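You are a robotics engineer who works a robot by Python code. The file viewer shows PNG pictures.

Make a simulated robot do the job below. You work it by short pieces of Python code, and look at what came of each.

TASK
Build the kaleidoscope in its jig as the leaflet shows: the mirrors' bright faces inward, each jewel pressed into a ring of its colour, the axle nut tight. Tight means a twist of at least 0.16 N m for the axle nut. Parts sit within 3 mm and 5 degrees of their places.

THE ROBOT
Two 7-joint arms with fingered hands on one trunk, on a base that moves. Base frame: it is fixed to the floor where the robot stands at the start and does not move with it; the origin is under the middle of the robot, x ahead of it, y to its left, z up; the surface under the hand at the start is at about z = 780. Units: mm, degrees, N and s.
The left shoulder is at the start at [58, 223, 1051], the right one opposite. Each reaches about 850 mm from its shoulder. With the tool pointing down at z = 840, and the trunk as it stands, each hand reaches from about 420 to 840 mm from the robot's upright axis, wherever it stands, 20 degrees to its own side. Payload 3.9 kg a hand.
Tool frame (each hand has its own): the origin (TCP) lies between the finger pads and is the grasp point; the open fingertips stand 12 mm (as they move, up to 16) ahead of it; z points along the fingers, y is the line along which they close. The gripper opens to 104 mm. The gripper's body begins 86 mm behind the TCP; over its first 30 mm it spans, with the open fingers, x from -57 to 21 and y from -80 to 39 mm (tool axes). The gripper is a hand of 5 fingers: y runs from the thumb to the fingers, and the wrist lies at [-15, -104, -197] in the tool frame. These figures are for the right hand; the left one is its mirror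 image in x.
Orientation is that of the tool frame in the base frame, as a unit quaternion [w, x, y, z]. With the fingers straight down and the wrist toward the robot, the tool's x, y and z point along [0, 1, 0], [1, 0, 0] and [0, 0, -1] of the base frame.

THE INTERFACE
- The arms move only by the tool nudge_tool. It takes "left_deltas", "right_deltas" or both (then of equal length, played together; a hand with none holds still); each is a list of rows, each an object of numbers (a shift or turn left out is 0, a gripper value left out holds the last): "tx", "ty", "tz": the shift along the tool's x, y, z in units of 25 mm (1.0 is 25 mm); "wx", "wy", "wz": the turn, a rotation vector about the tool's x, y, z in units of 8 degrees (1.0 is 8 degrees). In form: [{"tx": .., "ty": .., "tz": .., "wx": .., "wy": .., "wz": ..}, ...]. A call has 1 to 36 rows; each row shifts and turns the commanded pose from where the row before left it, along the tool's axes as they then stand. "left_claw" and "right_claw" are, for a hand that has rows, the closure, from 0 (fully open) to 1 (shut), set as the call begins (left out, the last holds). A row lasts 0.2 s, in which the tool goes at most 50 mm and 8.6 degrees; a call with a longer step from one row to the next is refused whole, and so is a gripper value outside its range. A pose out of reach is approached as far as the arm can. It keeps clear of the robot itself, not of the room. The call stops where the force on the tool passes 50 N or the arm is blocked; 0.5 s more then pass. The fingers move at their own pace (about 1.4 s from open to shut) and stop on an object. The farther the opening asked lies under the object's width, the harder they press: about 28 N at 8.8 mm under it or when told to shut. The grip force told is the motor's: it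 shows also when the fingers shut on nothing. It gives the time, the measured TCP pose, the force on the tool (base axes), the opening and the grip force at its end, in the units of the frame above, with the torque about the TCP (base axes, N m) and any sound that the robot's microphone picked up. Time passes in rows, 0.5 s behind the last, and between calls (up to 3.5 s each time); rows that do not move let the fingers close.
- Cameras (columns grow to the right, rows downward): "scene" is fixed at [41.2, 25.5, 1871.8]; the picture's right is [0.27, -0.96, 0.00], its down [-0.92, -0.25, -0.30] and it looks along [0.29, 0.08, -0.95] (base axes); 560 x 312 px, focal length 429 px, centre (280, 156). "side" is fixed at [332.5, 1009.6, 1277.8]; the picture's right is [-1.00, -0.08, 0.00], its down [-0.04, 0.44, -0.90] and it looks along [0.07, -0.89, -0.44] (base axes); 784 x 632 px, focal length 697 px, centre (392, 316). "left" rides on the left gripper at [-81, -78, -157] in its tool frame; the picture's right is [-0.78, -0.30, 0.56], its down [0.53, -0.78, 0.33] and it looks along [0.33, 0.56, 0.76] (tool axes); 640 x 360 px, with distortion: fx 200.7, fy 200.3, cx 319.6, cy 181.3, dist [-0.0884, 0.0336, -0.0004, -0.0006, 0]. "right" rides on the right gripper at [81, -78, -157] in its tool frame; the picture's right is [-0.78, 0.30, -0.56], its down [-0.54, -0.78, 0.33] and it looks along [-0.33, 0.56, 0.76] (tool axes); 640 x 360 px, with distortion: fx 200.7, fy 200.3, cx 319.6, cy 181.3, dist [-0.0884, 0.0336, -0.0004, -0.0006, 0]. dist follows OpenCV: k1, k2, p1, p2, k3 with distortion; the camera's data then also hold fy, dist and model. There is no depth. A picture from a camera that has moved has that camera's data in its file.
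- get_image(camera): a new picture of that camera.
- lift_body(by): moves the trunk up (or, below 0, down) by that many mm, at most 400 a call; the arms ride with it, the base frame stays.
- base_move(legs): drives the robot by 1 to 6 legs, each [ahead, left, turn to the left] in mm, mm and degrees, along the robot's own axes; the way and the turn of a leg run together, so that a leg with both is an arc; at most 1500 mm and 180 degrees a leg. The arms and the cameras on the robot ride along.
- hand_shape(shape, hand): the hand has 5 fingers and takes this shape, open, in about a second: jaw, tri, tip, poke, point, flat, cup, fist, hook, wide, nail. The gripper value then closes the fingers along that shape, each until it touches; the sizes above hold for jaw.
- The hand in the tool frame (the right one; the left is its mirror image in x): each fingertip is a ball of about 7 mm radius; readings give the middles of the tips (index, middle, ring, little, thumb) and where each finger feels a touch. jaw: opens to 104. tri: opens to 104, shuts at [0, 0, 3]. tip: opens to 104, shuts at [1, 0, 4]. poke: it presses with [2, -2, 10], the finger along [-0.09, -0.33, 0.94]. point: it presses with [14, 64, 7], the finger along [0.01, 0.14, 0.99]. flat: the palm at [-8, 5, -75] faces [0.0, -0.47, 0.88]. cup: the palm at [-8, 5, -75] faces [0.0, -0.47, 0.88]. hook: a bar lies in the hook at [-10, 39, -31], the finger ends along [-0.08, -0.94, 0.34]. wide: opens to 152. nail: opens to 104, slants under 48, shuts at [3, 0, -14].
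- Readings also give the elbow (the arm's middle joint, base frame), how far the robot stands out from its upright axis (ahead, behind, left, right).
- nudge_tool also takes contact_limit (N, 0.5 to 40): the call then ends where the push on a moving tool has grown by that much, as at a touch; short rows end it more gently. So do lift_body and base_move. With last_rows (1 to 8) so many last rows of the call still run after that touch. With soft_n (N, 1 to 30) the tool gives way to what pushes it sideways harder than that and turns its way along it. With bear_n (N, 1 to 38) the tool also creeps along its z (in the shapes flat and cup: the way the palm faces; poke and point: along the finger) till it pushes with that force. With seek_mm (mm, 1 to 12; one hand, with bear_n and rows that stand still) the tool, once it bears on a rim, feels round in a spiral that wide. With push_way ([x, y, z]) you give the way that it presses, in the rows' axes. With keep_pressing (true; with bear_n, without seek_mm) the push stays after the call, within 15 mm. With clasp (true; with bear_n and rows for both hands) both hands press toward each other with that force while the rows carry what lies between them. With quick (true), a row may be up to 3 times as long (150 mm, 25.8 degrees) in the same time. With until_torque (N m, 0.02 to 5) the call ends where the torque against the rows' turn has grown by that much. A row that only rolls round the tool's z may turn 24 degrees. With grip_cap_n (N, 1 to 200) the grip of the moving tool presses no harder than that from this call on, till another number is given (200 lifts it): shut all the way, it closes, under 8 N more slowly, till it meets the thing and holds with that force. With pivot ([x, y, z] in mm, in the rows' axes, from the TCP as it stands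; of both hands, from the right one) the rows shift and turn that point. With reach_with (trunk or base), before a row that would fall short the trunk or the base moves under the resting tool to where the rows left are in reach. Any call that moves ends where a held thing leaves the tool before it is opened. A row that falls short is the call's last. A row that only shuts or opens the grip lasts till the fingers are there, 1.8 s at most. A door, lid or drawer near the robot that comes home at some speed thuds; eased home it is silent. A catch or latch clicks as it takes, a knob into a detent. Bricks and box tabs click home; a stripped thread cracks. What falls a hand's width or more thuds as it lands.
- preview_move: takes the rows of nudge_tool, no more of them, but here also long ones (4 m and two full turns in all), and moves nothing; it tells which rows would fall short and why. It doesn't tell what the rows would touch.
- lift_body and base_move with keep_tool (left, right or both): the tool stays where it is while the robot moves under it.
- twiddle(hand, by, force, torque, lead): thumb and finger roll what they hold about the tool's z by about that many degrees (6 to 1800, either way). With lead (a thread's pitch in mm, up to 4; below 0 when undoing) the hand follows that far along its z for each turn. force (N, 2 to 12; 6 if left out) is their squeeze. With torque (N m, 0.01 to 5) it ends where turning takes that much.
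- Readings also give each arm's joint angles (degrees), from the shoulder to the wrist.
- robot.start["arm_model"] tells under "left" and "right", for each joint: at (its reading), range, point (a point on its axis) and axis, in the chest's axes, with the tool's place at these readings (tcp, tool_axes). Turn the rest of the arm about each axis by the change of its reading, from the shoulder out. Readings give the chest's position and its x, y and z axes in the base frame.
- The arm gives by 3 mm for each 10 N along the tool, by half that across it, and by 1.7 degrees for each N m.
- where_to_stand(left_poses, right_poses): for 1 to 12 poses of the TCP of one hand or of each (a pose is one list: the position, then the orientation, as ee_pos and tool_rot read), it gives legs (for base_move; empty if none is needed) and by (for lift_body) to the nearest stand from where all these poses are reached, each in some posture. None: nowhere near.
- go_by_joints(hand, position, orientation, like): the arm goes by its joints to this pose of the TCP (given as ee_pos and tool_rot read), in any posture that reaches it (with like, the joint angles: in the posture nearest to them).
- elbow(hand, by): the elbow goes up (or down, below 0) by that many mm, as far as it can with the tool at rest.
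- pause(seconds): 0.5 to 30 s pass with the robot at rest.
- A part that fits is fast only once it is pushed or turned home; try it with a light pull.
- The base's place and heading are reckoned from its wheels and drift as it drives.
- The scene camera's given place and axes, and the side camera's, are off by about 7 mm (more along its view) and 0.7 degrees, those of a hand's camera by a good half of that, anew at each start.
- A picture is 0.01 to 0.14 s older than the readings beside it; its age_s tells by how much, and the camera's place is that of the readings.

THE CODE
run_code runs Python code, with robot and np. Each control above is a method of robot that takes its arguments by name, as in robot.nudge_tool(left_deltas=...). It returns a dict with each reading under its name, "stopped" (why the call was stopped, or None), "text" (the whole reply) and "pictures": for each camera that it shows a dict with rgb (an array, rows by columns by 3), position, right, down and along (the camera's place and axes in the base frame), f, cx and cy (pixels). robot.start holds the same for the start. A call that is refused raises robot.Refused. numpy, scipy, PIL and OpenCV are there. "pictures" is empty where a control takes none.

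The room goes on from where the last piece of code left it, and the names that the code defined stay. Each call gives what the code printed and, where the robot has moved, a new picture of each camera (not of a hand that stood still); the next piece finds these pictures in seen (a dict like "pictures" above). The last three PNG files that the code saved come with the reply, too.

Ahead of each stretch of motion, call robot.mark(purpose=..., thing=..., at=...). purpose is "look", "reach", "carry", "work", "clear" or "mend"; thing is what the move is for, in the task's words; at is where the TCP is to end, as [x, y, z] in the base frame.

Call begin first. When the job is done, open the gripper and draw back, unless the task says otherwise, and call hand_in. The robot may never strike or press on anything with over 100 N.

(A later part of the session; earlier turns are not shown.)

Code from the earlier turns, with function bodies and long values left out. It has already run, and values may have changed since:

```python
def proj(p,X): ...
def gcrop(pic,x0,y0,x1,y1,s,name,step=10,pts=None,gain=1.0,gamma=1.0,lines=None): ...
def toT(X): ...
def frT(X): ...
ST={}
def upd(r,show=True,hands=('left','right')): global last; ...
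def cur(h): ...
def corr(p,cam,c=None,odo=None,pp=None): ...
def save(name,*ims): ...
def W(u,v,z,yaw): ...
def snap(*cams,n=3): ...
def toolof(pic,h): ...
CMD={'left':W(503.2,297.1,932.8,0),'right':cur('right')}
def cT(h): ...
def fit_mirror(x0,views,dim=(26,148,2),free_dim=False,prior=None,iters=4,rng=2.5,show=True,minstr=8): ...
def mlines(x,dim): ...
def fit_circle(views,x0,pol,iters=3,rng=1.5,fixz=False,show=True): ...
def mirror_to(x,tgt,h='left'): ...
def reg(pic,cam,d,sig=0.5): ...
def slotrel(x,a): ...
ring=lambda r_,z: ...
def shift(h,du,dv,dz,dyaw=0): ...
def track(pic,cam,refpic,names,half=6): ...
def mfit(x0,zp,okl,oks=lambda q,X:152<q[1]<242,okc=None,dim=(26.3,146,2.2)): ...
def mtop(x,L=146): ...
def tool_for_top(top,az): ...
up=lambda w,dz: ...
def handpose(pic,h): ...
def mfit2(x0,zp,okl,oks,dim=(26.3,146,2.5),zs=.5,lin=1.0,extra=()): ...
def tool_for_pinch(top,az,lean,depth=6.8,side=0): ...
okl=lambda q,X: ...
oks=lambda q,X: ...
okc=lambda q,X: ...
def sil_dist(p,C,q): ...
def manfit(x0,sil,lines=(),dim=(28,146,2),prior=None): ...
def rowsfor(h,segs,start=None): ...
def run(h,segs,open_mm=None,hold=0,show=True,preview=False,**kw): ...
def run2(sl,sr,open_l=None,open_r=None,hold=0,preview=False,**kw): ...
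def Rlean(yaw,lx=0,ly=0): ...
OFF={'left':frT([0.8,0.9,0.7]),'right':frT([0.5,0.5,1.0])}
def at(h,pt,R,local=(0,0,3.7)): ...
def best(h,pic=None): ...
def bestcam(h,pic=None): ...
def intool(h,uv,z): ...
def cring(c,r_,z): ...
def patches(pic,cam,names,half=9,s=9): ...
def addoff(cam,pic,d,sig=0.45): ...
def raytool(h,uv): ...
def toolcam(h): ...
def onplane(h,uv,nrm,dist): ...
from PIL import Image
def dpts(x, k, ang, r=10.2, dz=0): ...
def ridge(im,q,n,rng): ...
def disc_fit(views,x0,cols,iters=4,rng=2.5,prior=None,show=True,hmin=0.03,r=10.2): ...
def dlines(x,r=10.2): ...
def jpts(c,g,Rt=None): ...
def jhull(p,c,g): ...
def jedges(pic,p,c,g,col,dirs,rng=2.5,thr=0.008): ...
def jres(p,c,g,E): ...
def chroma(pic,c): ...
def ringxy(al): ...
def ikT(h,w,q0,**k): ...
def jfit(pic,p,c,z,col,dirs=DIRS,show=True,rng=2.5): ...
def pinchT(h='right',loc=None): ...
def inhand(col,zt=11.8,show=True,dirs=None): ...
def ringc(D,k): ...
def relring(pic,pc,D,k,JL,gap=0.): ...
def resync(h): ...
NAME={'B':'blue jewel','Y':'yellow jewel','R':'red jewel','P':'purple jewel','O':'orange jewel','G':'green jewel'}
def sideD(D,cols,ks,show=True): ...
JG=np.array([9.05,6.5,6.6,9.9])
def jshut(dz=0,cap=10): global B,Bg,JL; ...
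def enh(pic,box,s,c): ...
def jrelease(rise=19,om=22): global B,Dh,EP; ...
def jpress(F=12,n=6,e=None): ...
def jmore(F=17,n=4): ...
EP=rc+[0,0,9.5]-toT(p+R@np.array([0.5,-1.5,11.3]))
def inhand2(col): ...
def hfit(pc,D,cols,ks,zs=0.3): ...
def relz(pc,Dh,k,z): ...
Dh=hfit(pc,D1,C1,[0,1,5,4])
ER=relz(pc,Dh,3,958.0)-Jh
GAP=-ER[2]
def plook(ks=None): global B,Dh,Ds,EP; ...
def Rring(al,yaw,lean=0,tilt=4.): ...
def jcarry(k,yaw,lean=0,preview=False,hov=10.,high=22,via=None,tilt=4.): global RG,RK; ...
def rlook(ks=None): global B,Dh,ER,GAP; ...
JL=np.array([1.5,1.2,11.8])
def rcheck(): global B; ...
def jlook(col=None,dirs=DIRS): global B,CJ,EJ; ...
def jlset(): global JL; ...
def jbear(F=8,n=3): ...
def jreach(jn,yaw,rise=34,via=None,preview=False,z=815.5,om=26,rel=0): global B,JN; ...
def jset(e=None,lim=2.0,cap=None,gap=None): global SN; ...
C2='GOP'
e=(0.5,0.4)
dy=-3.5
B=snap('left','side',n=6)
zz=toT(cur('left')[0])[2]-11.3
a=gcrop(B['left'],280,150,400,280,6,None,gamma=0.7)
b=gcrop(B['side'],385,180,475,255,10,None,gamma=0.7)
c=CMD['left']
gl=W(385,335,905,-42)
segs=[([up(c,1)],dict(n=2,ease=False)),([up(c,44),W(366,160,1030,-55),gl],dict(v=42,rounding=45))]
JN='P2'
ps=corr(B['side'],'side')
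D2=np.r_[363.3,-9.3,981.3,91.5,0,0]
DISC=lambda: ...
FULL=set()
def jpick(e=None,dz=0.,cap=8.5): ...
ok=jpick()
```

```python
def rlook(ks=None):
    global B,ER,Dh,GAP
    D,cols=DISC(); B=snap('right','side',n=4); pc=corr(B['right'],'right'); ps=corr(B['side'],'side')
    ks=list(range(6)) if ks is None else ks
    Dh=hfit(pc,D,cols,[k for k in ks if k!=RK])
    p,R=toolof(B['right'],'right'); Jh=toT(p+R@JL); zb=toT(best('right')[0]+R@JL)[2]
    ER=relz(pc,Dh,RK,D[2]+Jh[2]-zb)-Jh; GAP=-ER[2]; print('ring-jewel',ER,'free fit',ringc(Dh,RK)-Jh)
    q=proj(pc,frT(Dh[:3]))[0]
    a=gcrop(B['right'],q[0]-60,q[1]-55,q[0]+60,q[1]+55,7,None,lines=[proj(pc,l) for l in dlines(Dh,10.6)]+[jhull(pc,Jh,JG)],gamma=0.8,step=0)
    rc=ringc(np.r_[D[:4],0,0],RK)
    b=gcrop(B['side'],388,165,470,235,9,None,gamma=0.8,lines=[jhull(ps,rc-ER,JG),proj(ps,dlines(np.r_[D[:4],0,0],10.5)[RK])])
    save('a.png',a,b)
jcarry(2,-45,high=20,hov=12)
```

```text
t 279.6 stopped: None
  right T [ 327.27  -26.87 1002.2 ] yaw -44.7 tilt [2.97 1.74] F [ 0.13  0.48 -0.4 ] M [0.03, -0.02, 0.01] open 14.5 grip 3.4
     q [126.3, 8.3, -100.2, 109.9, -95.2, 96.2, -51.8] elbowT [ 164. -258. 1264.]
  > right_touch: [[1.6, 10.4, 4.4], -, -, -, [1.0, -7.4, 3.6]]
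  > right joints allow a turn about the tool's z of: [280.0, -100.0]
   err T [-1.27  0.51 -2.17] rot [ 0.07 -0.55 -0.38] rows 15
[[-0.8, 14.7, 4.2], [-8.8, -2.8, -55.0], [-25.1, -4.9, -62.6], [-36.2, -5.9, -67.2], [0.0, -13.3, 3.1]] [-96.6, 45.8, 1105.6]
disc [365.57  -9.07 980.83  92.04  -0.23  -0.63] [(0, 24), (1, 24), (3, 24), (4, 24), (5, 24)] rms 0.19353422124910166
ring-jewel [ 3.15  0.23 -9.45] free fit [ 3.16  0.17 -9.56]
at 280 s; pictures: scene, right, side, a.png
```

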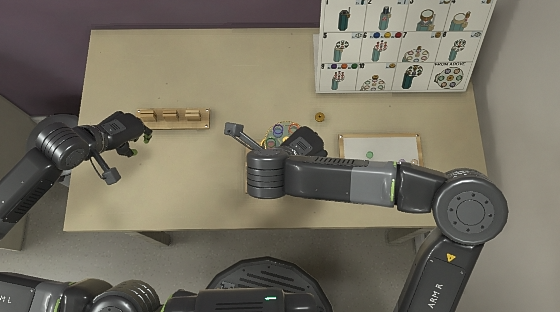

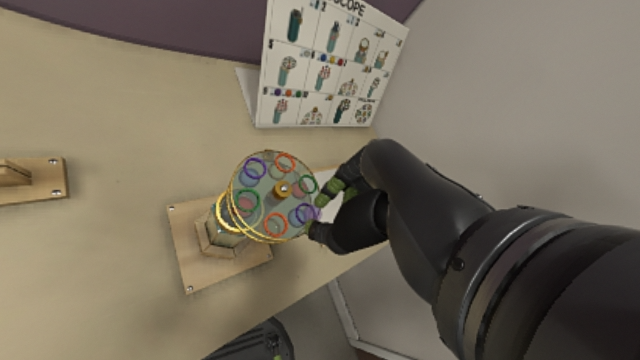

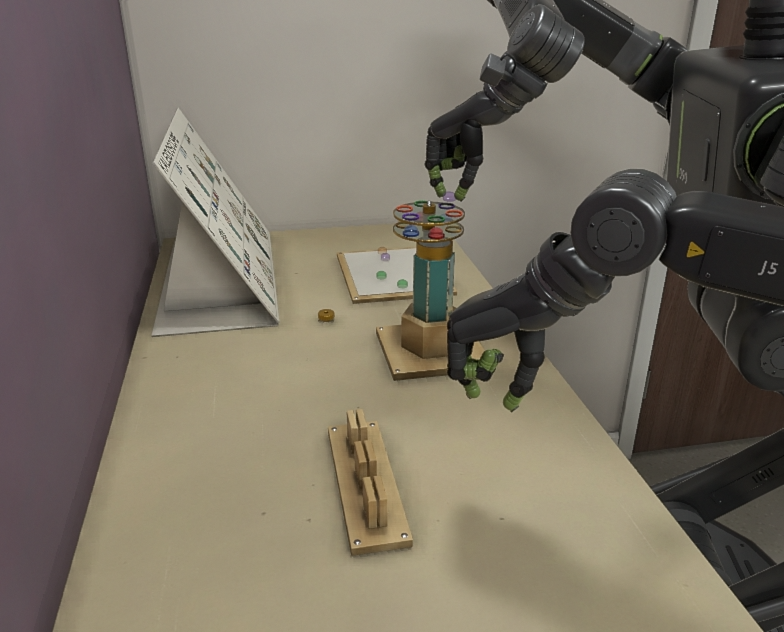

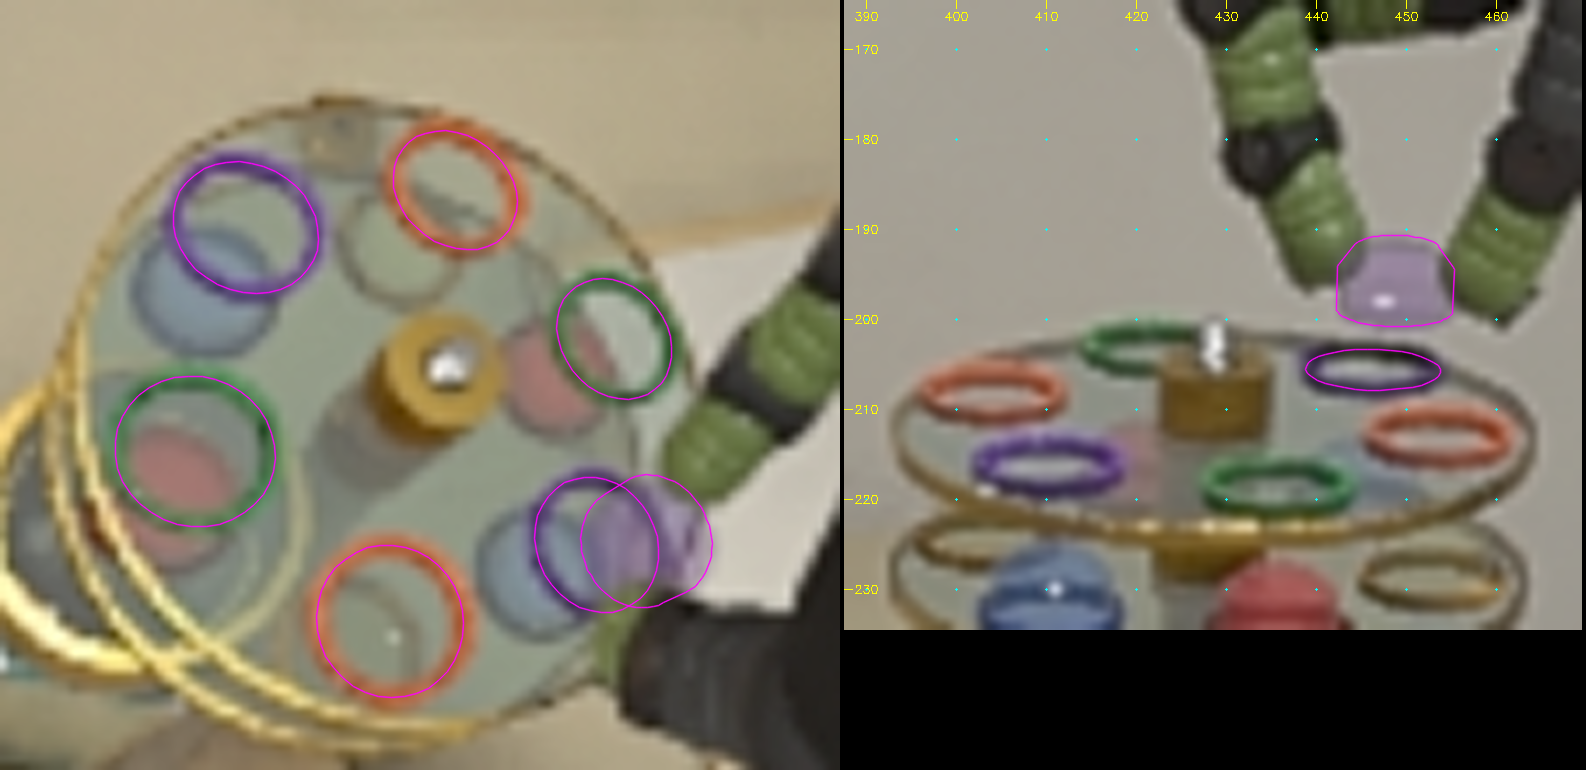

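```python
def jset(e=None,lim=3.5,cap=9,gap=None):
    global SN
    e=ER if e is None else e; d=(GAP if gap is None else gap)-2
    robot.mark(purpose='work',thing=NAME[JN[0]],at=list(CMD['right'][0]+frT([e[0],e[1],-d-6])))
    r=run('right',[([shift('right',e[0],e[1],-max(d-2.5,0))],dict(n=2,ease=False)),([shift('right',e[0],e[1],-(d+12))],dict(n=11,ease=False))],contact_limit=lim,grip_cap_n=cap,open_mm=0)
    SN='snap' in r['text']
    if SN: FULL.add(RK)
    rcheck(); return SN
jset()
```

```text
t 282.0 stopped: stopped in row 9 (right hand): the force on the tool changed by as much as was asked; the commanded pose now lies on the row's line, as far along as the tool got
  right T [330.08 -26.09 989.8 ] yaw -44.7 tilt [2.97 1.74] F [-0.15 -0.17  0.9 ] M [-0.01, 0.02, 0.03] open 13.0 grip 6.7
     q [125.1, 7.9, -101.2, 109.9, -96.6, 95.4, -51.2] elbowT [ 166. -257. 1257.]
  > right_touch: [[1.3, 9.3, 4.0], -, -, -, [0.9, -7.1, 3.3]]
  > right joints allow a turn about the tool's z of: [280.0, -100.0]
  > stopped in row 9 (right hand): the force on the tool changed by as much as was asked; the commanded pose now lies on the row's line, as far along as the tool got
   err T [-1.61  1.06  4.87] rot [ 0.07 -0.55 -0.38] rows 13
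at 282 s; pictures: scene, right, side, a.png
```

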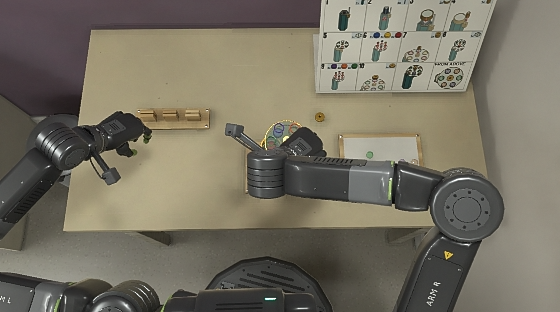

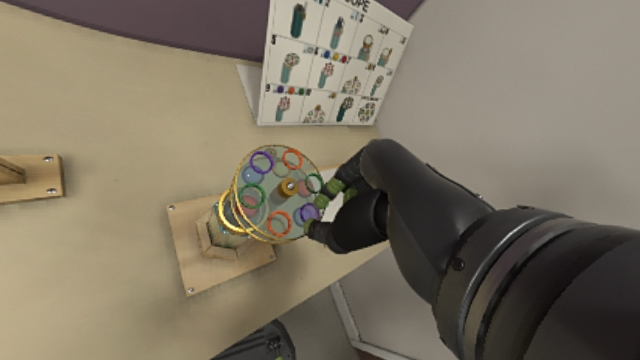

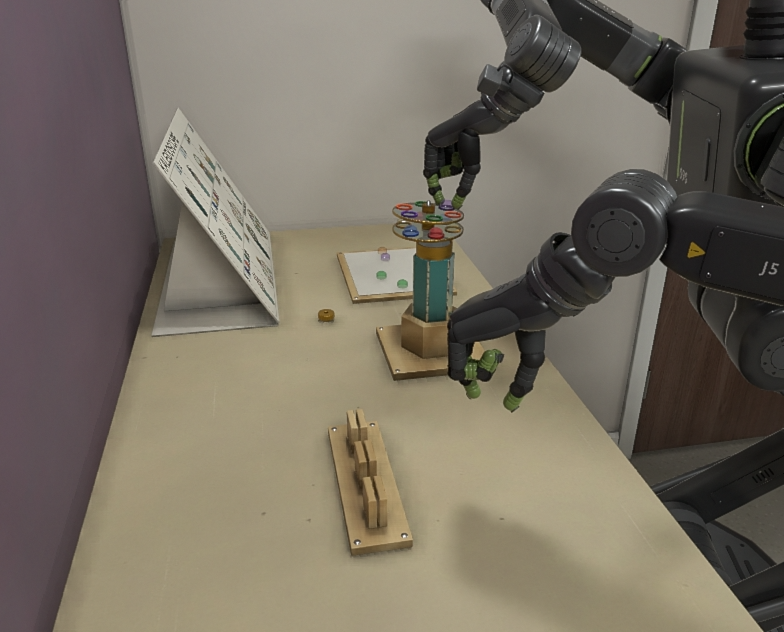

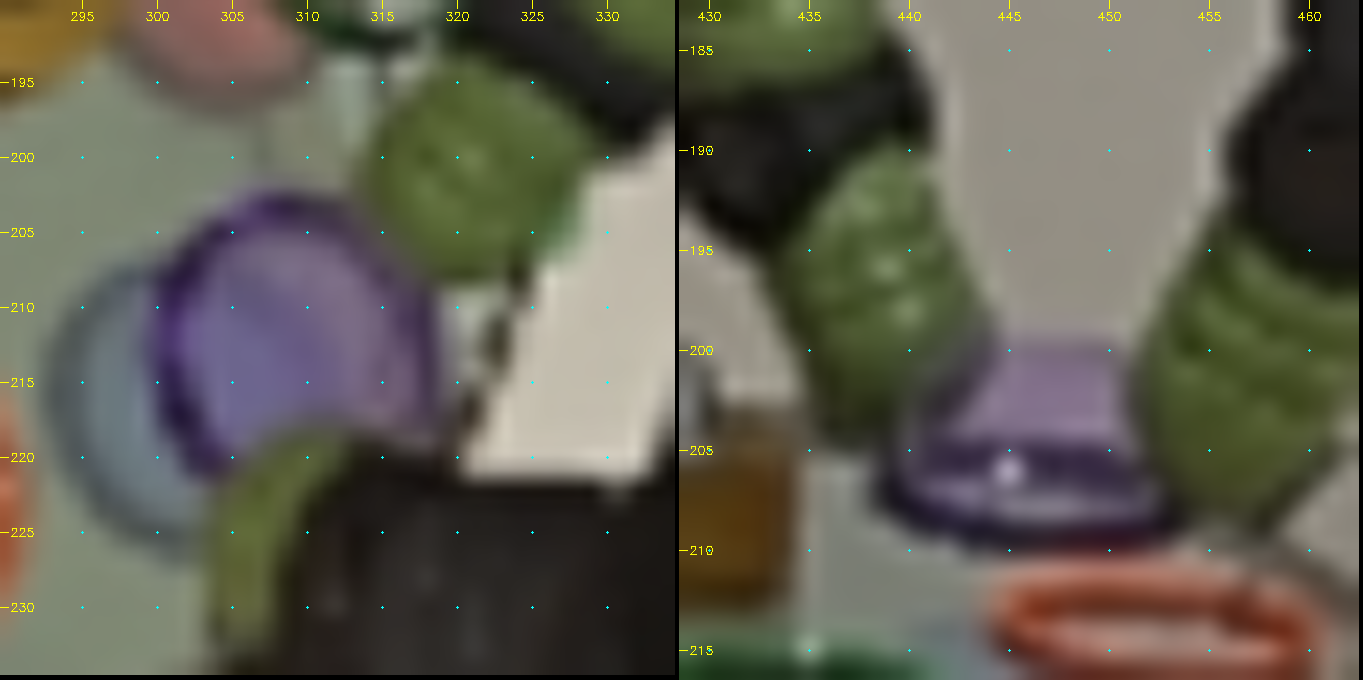

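```python
jbear(8,4)
```

```text
t 283.2 stopped: None
  right T [330.52 -26.   988.4 ] yaw -44.9 tilt [3.23 1.68] F [-1.59 -1.63  6.9 ] M [0.01, 0.02, -0.04] open 13.9 grip 9.6
     q [124.9, 7.8, -101.4, 109.9, -97.0, 95.3, -50.8] elbowT [ 166. -255. 1257.]
  > left_mean force: [-0.11, -0.14, 0.09]
  > right_mean force: [-0.86, -1.09, 4.58]
  > right_touch: [[2.5, 12.3, 5.7], -, -, -, [1.0, -6.4, 3.5]]
  > right joints allow a turn about the tool's z of: [280.0, -100.0]
no snap
at 283 s; pictures: scene, side, a.png
```

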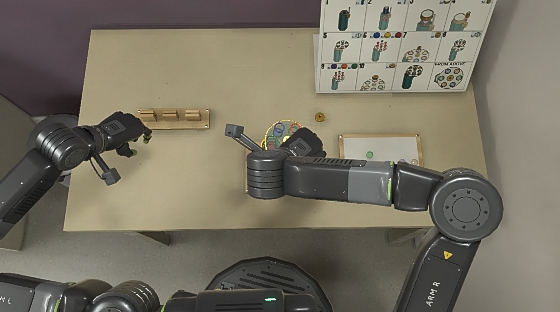

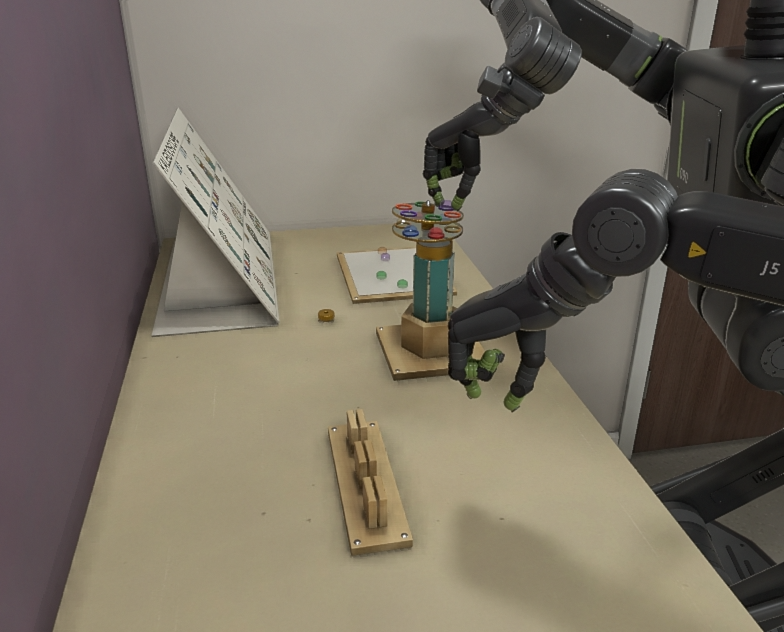

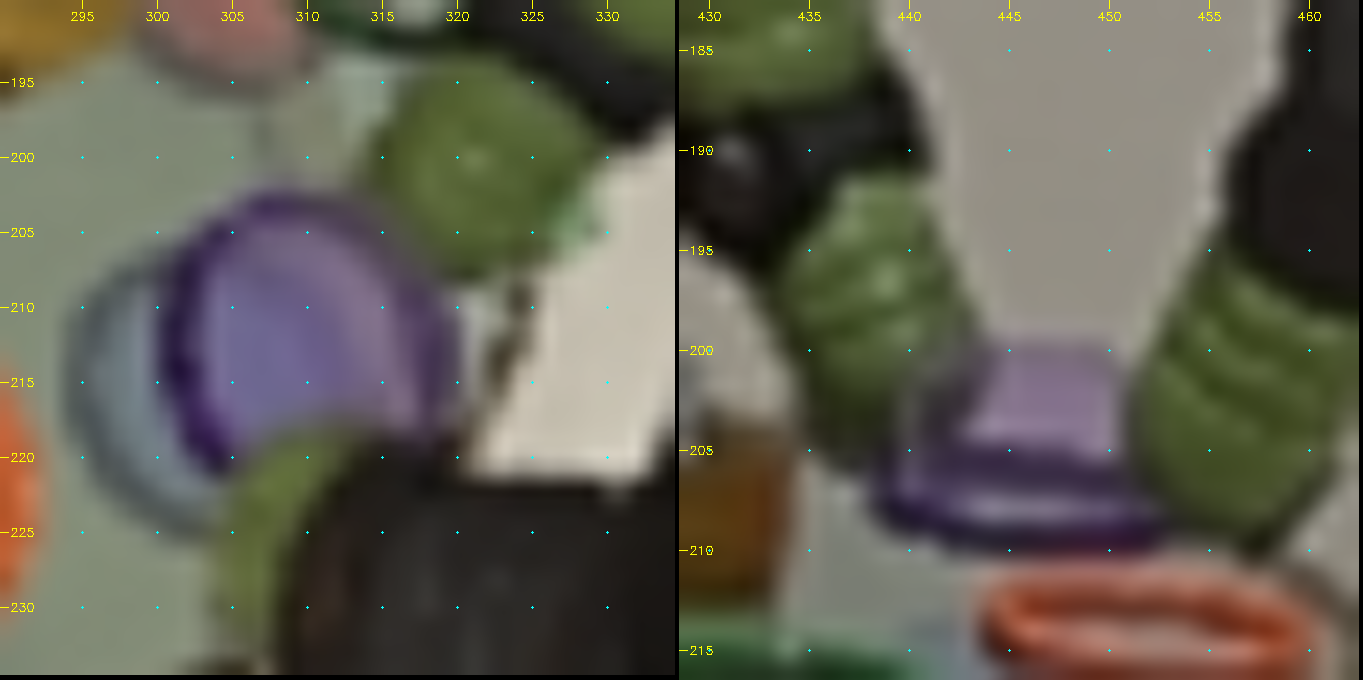

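```python
def jrelease(rise=20,om=22):
    global B,Dh,EP
    CMD['right']=(CMD['right'][0],RG)
    robot.mark(purpose='work',thing=NAME[JN[0]],at=list(CMD['right'][0]+[0,0,rise]))
    r=run('right',[([shift('right',0,0,4)],dict(n=2,ease=False)),([shift('right',0,0,rise)],dict(n=2,ease=False))],open_mm=om)
    plook()
def jpress(F=11,n=6,e=None,inw=1.8):
    D,cols=DISC(); a=np.radians(Dh[3]+60*RK)
    e=EP if e is None else e; dz=max(0,e[2]+2.2); e=e[:2]-inw*np.array([np.cos(a),np.sin(a)])
    robot.mark(purpose='work',thing=NAME[JN[0]],at=list(CMD['right'][0]-[0,0,7]))
    r=run('right',[([shift('right',e[0],e[1],dz)],dict(n=1,ease=False))],hold=n+1,open_mm=0,grip_cap_n=12,bear_n=F)
    ok='snap' in r['text']; print('SNAP' if ok else 'no snap')
    if ok: FULL.add(RK)
    CMD['right']=(cur('right')[0]-[0,0,0.45*max(ST['right_wrist_force'][2],0)]-OFF['right'],RG)
    return ok
jrelease()
```

```text
t 284.7 stopped: None
  right T [ 331.68  -27.05 1006.7 ] yaw -44.8 tilt [2.89 1.6 ] F [-0.5   0.45  0.3 ] M [0.0, 0.02, 0.0] open 21.2 grip 0.0
     q [126.3, 8.3, -99.9, 108.9, -95.2, 96.3, -52.8] elbowT [ 166. -259. 1265.]
  > right joints allow a turn about the tool's z of: [280.0, -100.0]
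   err T [ 1.66 -0.55  2.06] rot [ 0.02 -0.71 -0.22] rows 4
disc [367.04 -10.25 980.57  88.36  -0.4   -0.43] [(0, 24), (1, 24), (3, 22), (4, 24), (5, 24)] rms 0.19134582926815782
top-tips [ 4.14 -0.52 -4.23]
at 285 s; pictures: scene, right, side, a.png
```

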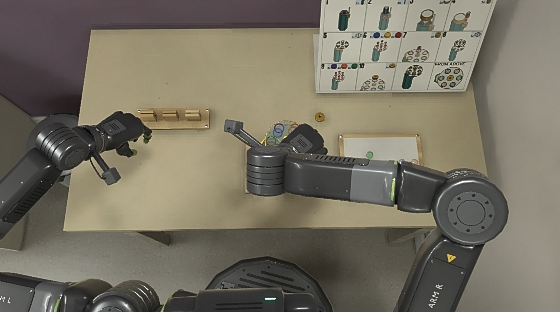

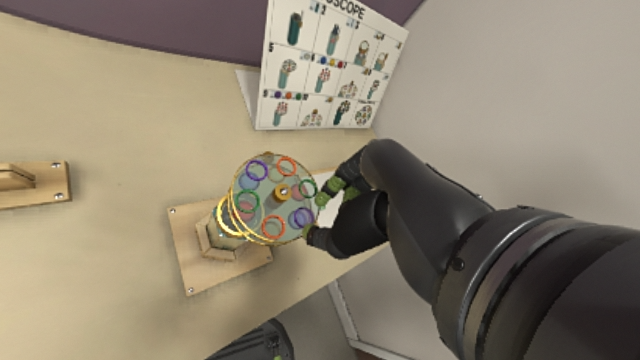

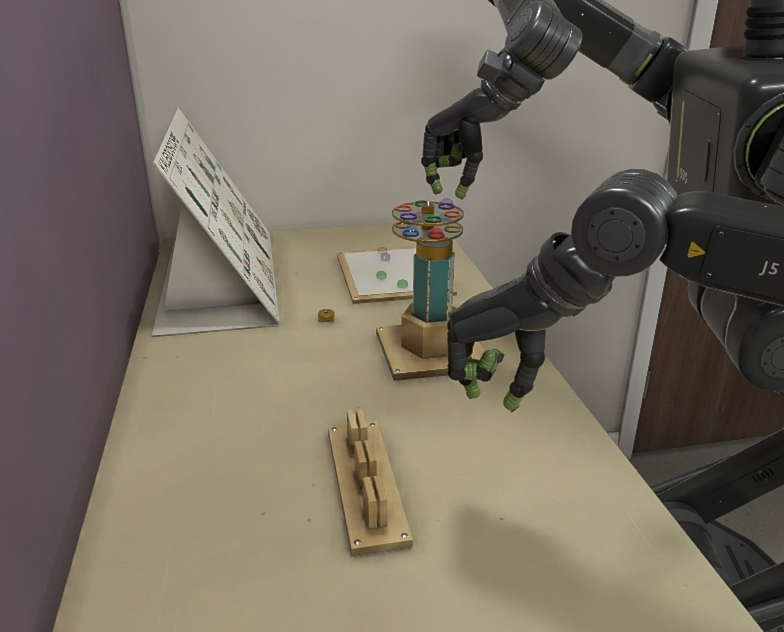

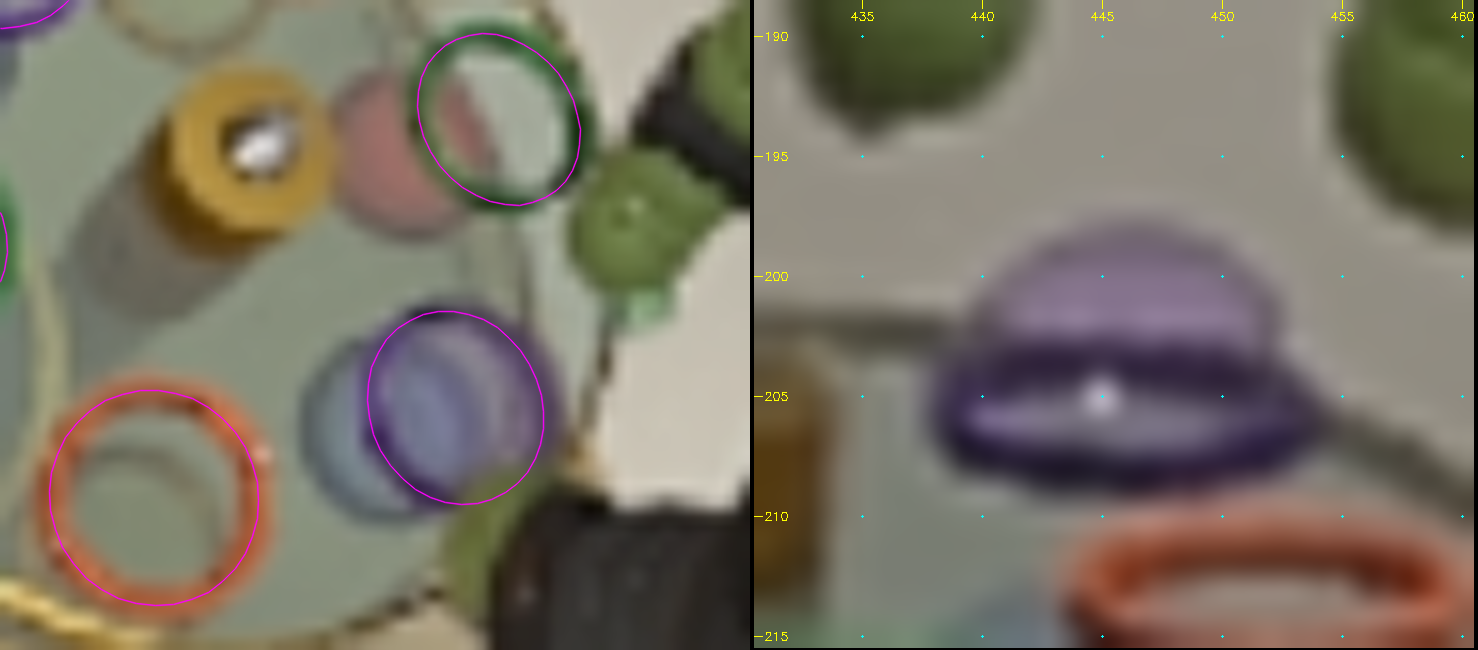

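```python
ok=jpress(inw=1.2); rcheck()
```

```text
t 286.8 stopped: None
  right T [336.91 -24.65 997.9 ] yaw -44.8 tilt [3.2 1.8] F [-0.23  0.68 10.9 ] M [0.01, 0.07, 0.01] open 0.1 grip 5.2
     q [125.2, 7.8, -100.8, 108.2, -96.6, 95.5, -52.6] elbowT [ 168. -261. 1255.]
  > left_mean force: [-0.05, -0.08, -0.05]
  > right_mean force: [-0.48, 0.21, 4.72]
  > right joints allow a turn about the tool's z of: [280.0, -100.0]
  > heard: snap
   err T [ 1.69  1.79 -6.74] rot [-0.05 -0.36 -0.22] rows 8
SNAP
at 287 s; pictures: scene, right, side, a.png
```

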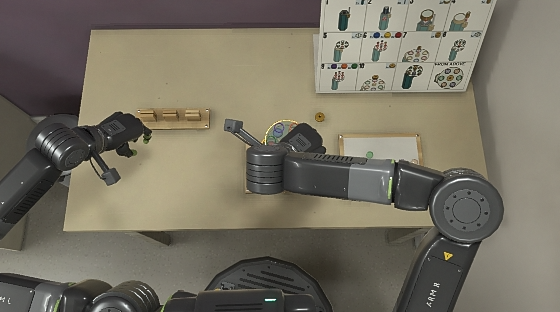

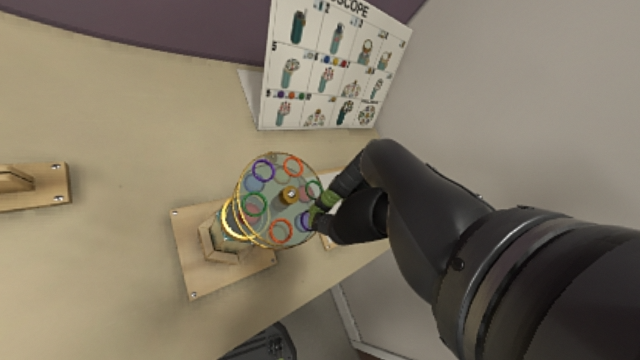

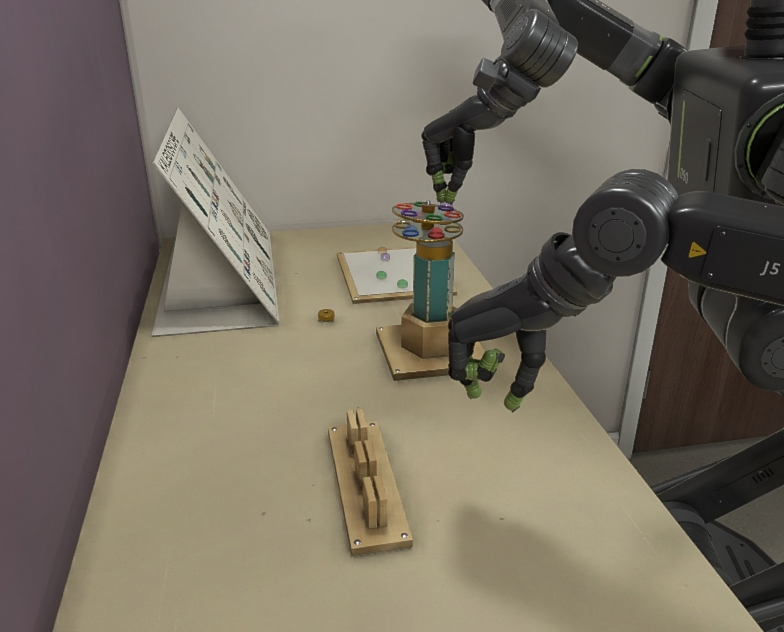

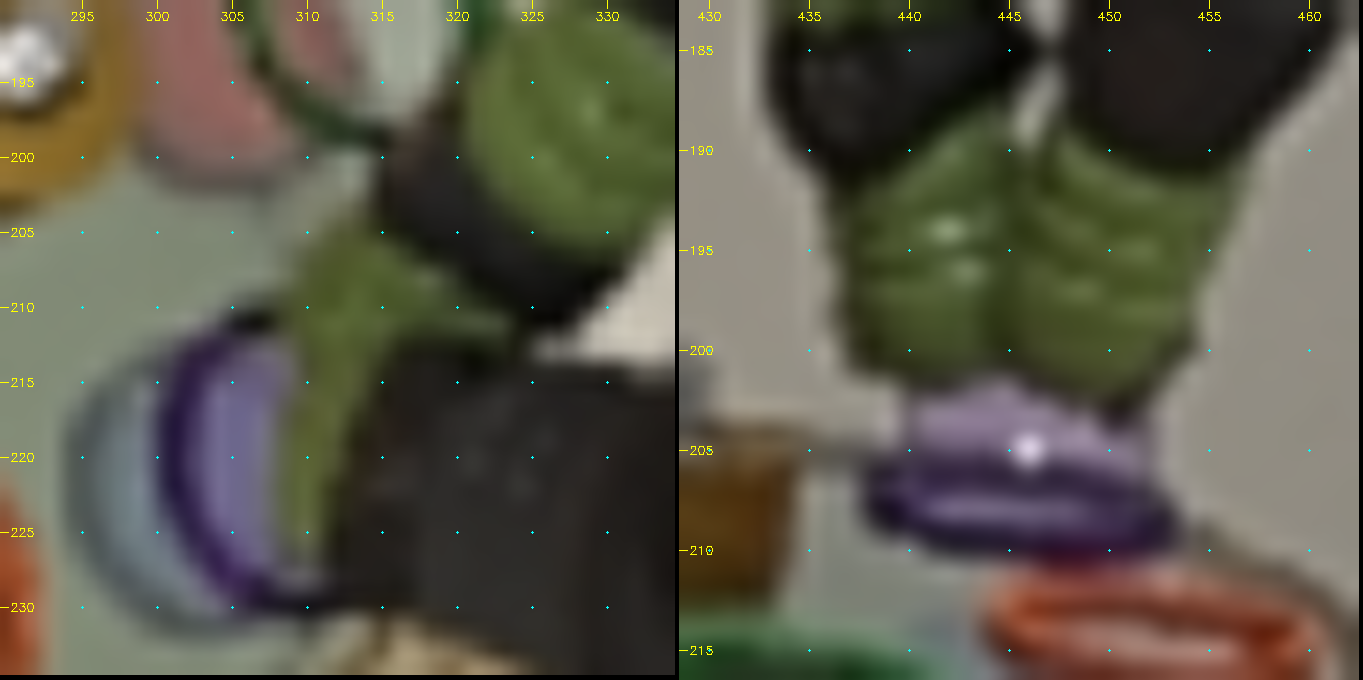

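```python
def sideD2():
    global D2
    ps=corr(B['side'],'side'); ks=[k for k in range(6)]
    x=disc_fit([(B['side'],ps,ks)],[363.3,-9.3,981.3,D2[3],0,0],C2,r=10.5,prior=[.5,.3,.5,9,.5,.5]); D2=np.r_[x[0],-9.3,981.3,x[3]+0.8,0,0]
D2[3]=88.4
jreach('P1',-35,rise=30); sideD2()
```

```text
t 289.8 stopped: None
  right T [ 369.23 -317.97  820.9 ] yaw -34.6 tilt [-0.64 -0.6 ] F [ 1.03 -0.39 -0.9 ] M [0.01, 0.02, -0.03] open 24.7 grip 0.0
     q [107.9, 48.1, -120.4, 108.0, -129.6, 64.6, -86.3] elbowT [  54. -441. 1137.]
  > right joints allow a turn about the tool's z of: [290.0, -50.0]
   err T [ 1.07 -1.76  2.8 ] rot [ 0.18 -0.85 -0.42] rows 13
jewel [ 368.41 -315.95] 22 rms 0.46 bias 0.42
pinch [ 368.88 -316.96  817.06] corr [0.14 1.2 ] chest [-96.0, 45.1, 1103.2]
disc [363.49  -9.34 981.29  88.73   0.22   0.18] [(0, 14), (1, 16), (2, 9), (3, 9), (4, 15), (5, 17)] rms 0.2938580140916873
at 290 s; pictures: scene, right, side, a.png
```

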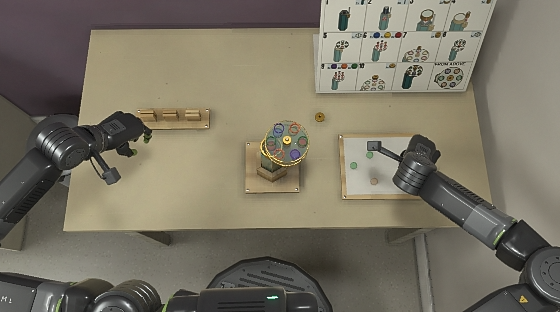

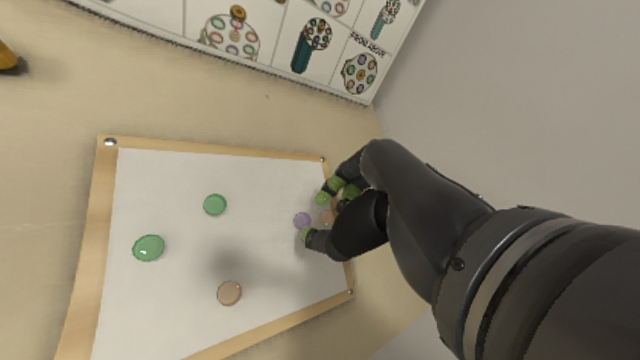

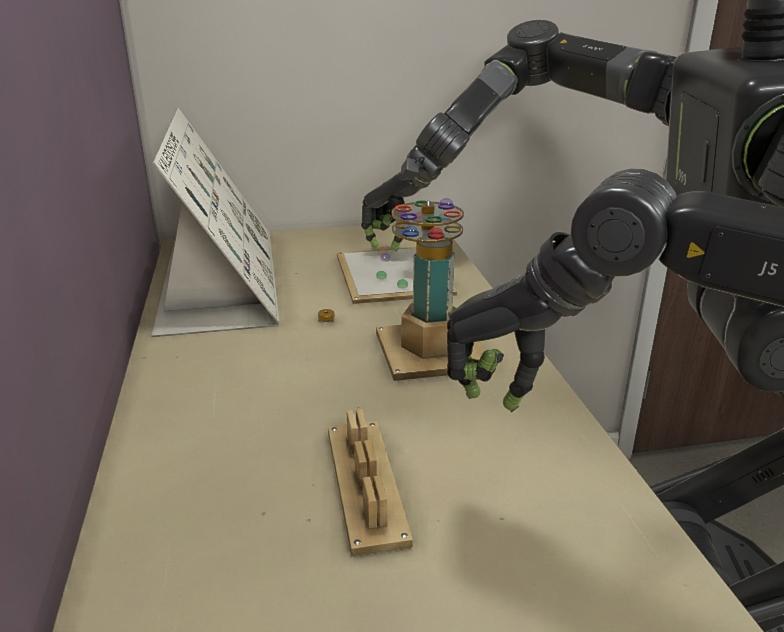

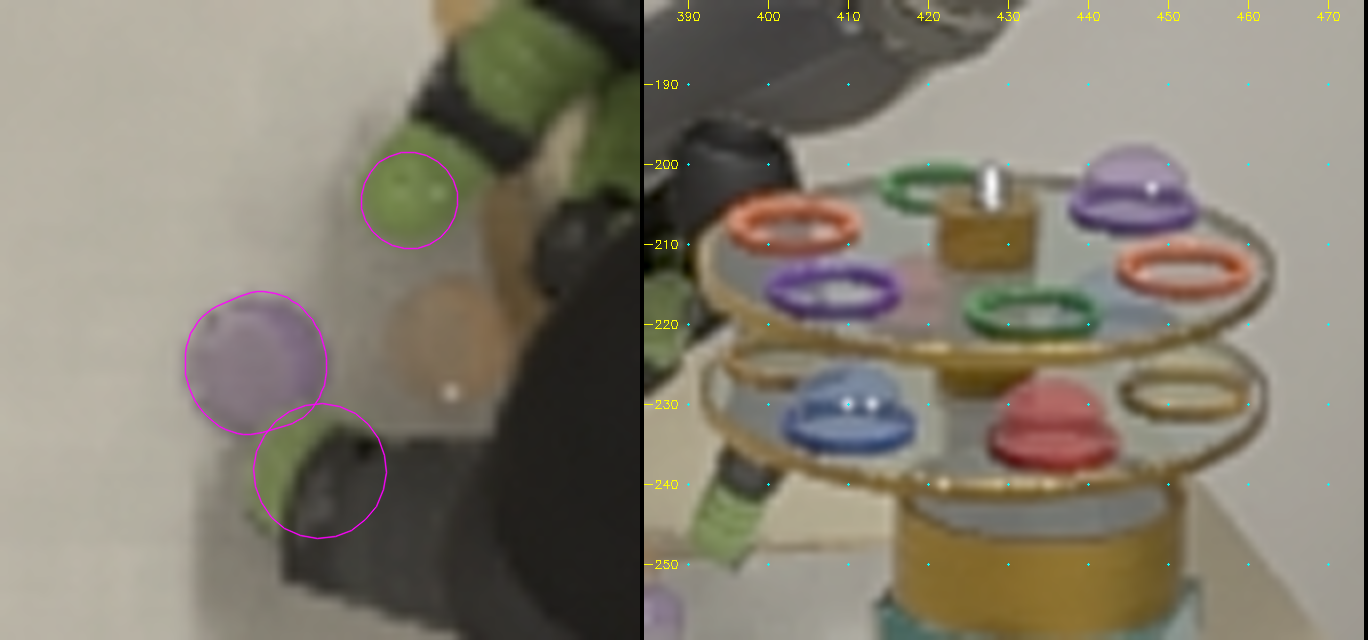

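```python
ok=jpick(dz=0.5,cap=9); print(ok); jlset()
Image.open('a.png').save('b.png')
if ok:
    jcarry(5,-48,high=22,hov=12,tilt=5,preview=True)
    jcarry(5,-48,high=22,hov=12,tilt=5)
```

```text
t 292.0 stopped: stopped in row 8 (right hand): the force on the tool changed by as much as was asked; the commanded pose now lies on the row's line, as far along as the tool got
  right T [ 369.47 -317.1   803.6 ] yaw -34.6 tilt [-0.64 -0.6 ] F [ 0.8  -0.12 -0.2 ] M [0.04, -0.02, -0.01] open 24.9 grip 0.0
     q [105.4, 47.4, -120.7, 107.0, -132.0, 63.7, -84.5] elbowT [  62. -441. 1127.]
  > right joints allow a turn about the tool's z of: [290.0, -40.0]
  > stopped in row 8 (right hand): the force on the tool changed by as much as was asked; the commanded pose now lies on the row's line, as far along as the tool got
   err T [ 1.17 -2.08  8.86] rot [ 0.18 -0.85 -0.42] rows 10
t 293.7 stopped: None
  right T [ 369.43 -316.88  804.1 ] yaw -34.6 tilt [-0.64 -0.6 ] F [0.22 0.04 0.6 ] M [0.0, 0.04, -0.01] open 13.3 grip 9.0
     q [105.4, 47.4, -120.7, 107.0, -131.9, 63.7, -84.6] elbowT [  62. -441. 1127.]
  > left_mean force: [-0.15, 0.22, 0.03]
  > right_mean force: [-0.07, 0.19, 0.96]
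  > right_touch: [[1.5, 6.9, 3.9], -, -, -, [0.0, -11.1, 5.0]]
  > right joints allow a turn about the tool's z of: [290.0, -40.0]
   err T [ 1.12 -1.86 -0.02] rot [ 0.18 -0.85 -0.42] rows 3
[[1.1, 10.9, 3.8], [-8.9, -2.9, -55.5], [-24.2, -7.0, -62.8], [-36.0, -6.2, -68.7], [-0.2, -15.3, 2.8]]
jewel [ 369.41 -317.09] 19 rms 0.33 bias 0.27
JL [-0.31  0.31 13.66]
True
jewel [ 369.74 -316.35] 11 rms 0.11 bias 0.01
jewel [ 369.18 -316.22] 19 rms 0.38 bias 0.32
[ 0.47  0.16 12.31] [ 0.26 -0.38 12.31]
JL [ 0.85 -0.03 12.31] touch mid [ 0.75 -2.1   4.45]
[ 383. -171.  982.] -43; [ 386. -146. 1000.] -44; [ 388. -121. 1018.] -45; [ 390.  -94. 1028.] -46; [ 391.  -65. 1032.] -46; [ 392.  -34. 1030.] -47; [ 394.   -3. 1027.] -48; [ 394.    7. 1015.] -48; [ 394.    7. 1005.] -48; 17 every row is in reach
t 298.2 stopped: None
  right T [ 393.37    6.95 1000.9 ] yaw -47.7 tilt [-4.83 -2.92] F [-0.36  0.2   0.2 ] M [0.01, 0.02, 0.01] open 13.5 grip 9.3
     q [120.4, -4.8, -98.7, 81.9, -95.1, 103.1, -68.1] elbowT [ 196. -189. 1230.]
  > right_touch: [[0.8, 7.0, 3.9], -, -, -, [-0.1, -9.9, 4.8]]
  > right joints allow a turn about the tool's z of: [40.0, -90.0]
   err T [-0.53 -0.52 -3.73] rot [-0.01 -0.67 -0.39] rows 17
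[[1.1, 10.9, 3.8], [-8.9, -1.2, -57.6], [-24.9, -4.5, -66.2], [-37.6, -4.6, -71.4], [1.4, -15.4, 2.6]] [-95.7, 46.9, 1100.6]
disc [366.33  -8.46 982.17  89.6   -0.38   0.21] [(0, 23), (1, 24), (2, 13), (4, 12)] rms 0.17631372972092915
ring-jewel [ 3.85  0.02 -8.39] free fit [ 3.94  0.96 -7.06]
at 298 s; pictures: scene, right, side, b.png, a.png
```

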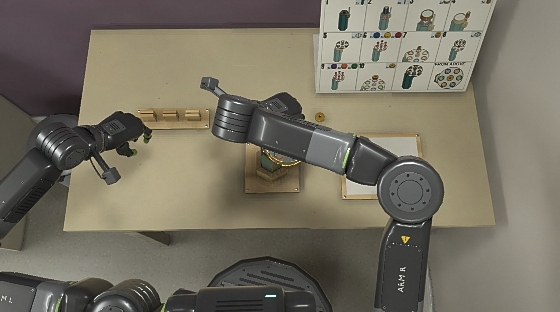

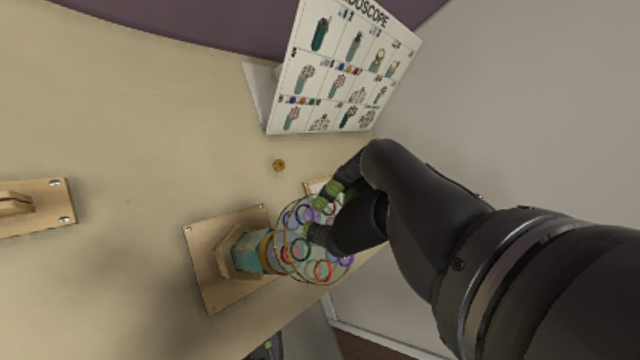

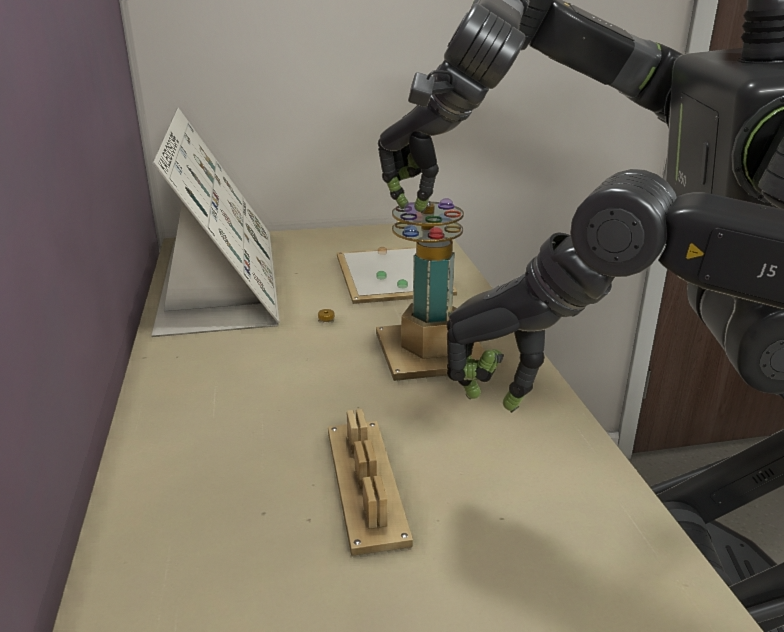

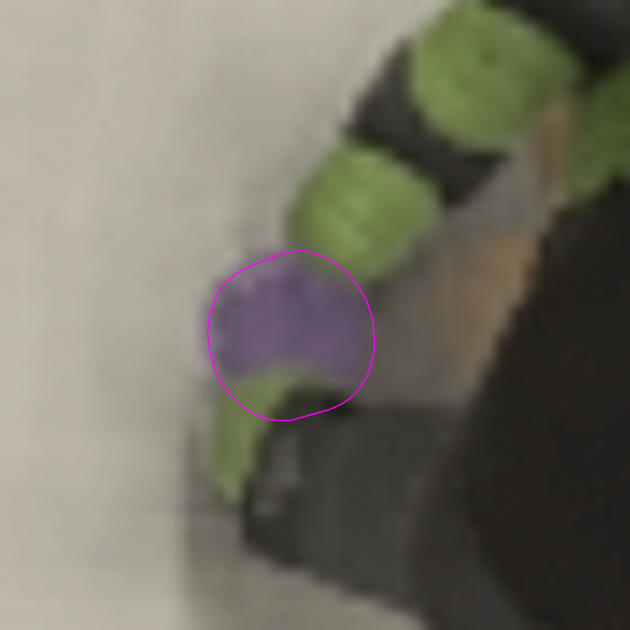

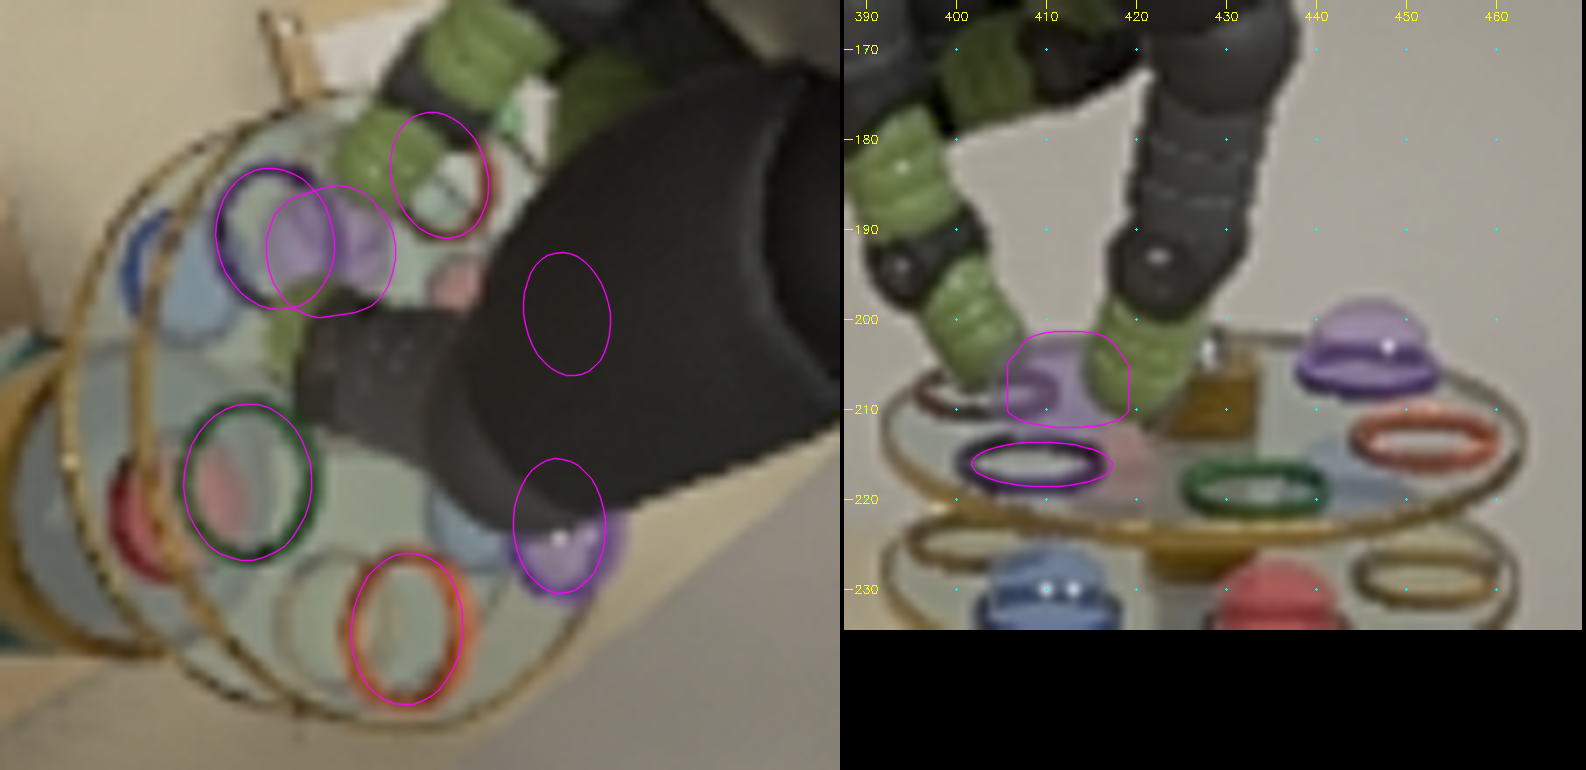

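```python
jset(np.array([4.2,0.5]),gap=7.6)
```

```text
t 300.7 stopped: stopped in row 10 (right hand): the force on the tool changed by as much as was asked; the commanded pose now lies on the row's line, as far along as the tool got
  right T [397.84   7.37 993.5 ] yaw -47.7 tilt [-4.83 -2.92] F [ 0.58 -0.16  3.  ] M [0.0, -0.02, 0.01] open 11.8 grip 9.1
     q [119.5, -5.3, -99.5, 81.0, -95.9, 102.3, -68.3] elbowT [ 199. -189. 1224.]
  > right_touch: [[1.1, 8.3, 4.9], -, -, -, [0.0, -9.5, 4.5]]
  > right joints allow a turn about the tool's z of: [40.0, -90.0]
  > stopped in row 10 (right hand): the force on the tool changed by as much as was asked; the commanded pose now lies on the row's line, as far along as the tool got
   err T [-0.26 -0.59  6.47] rot [-0.01 -0.67 -0.39] rows 13
at 301 s; pictures: scene, right, side, a.png
```

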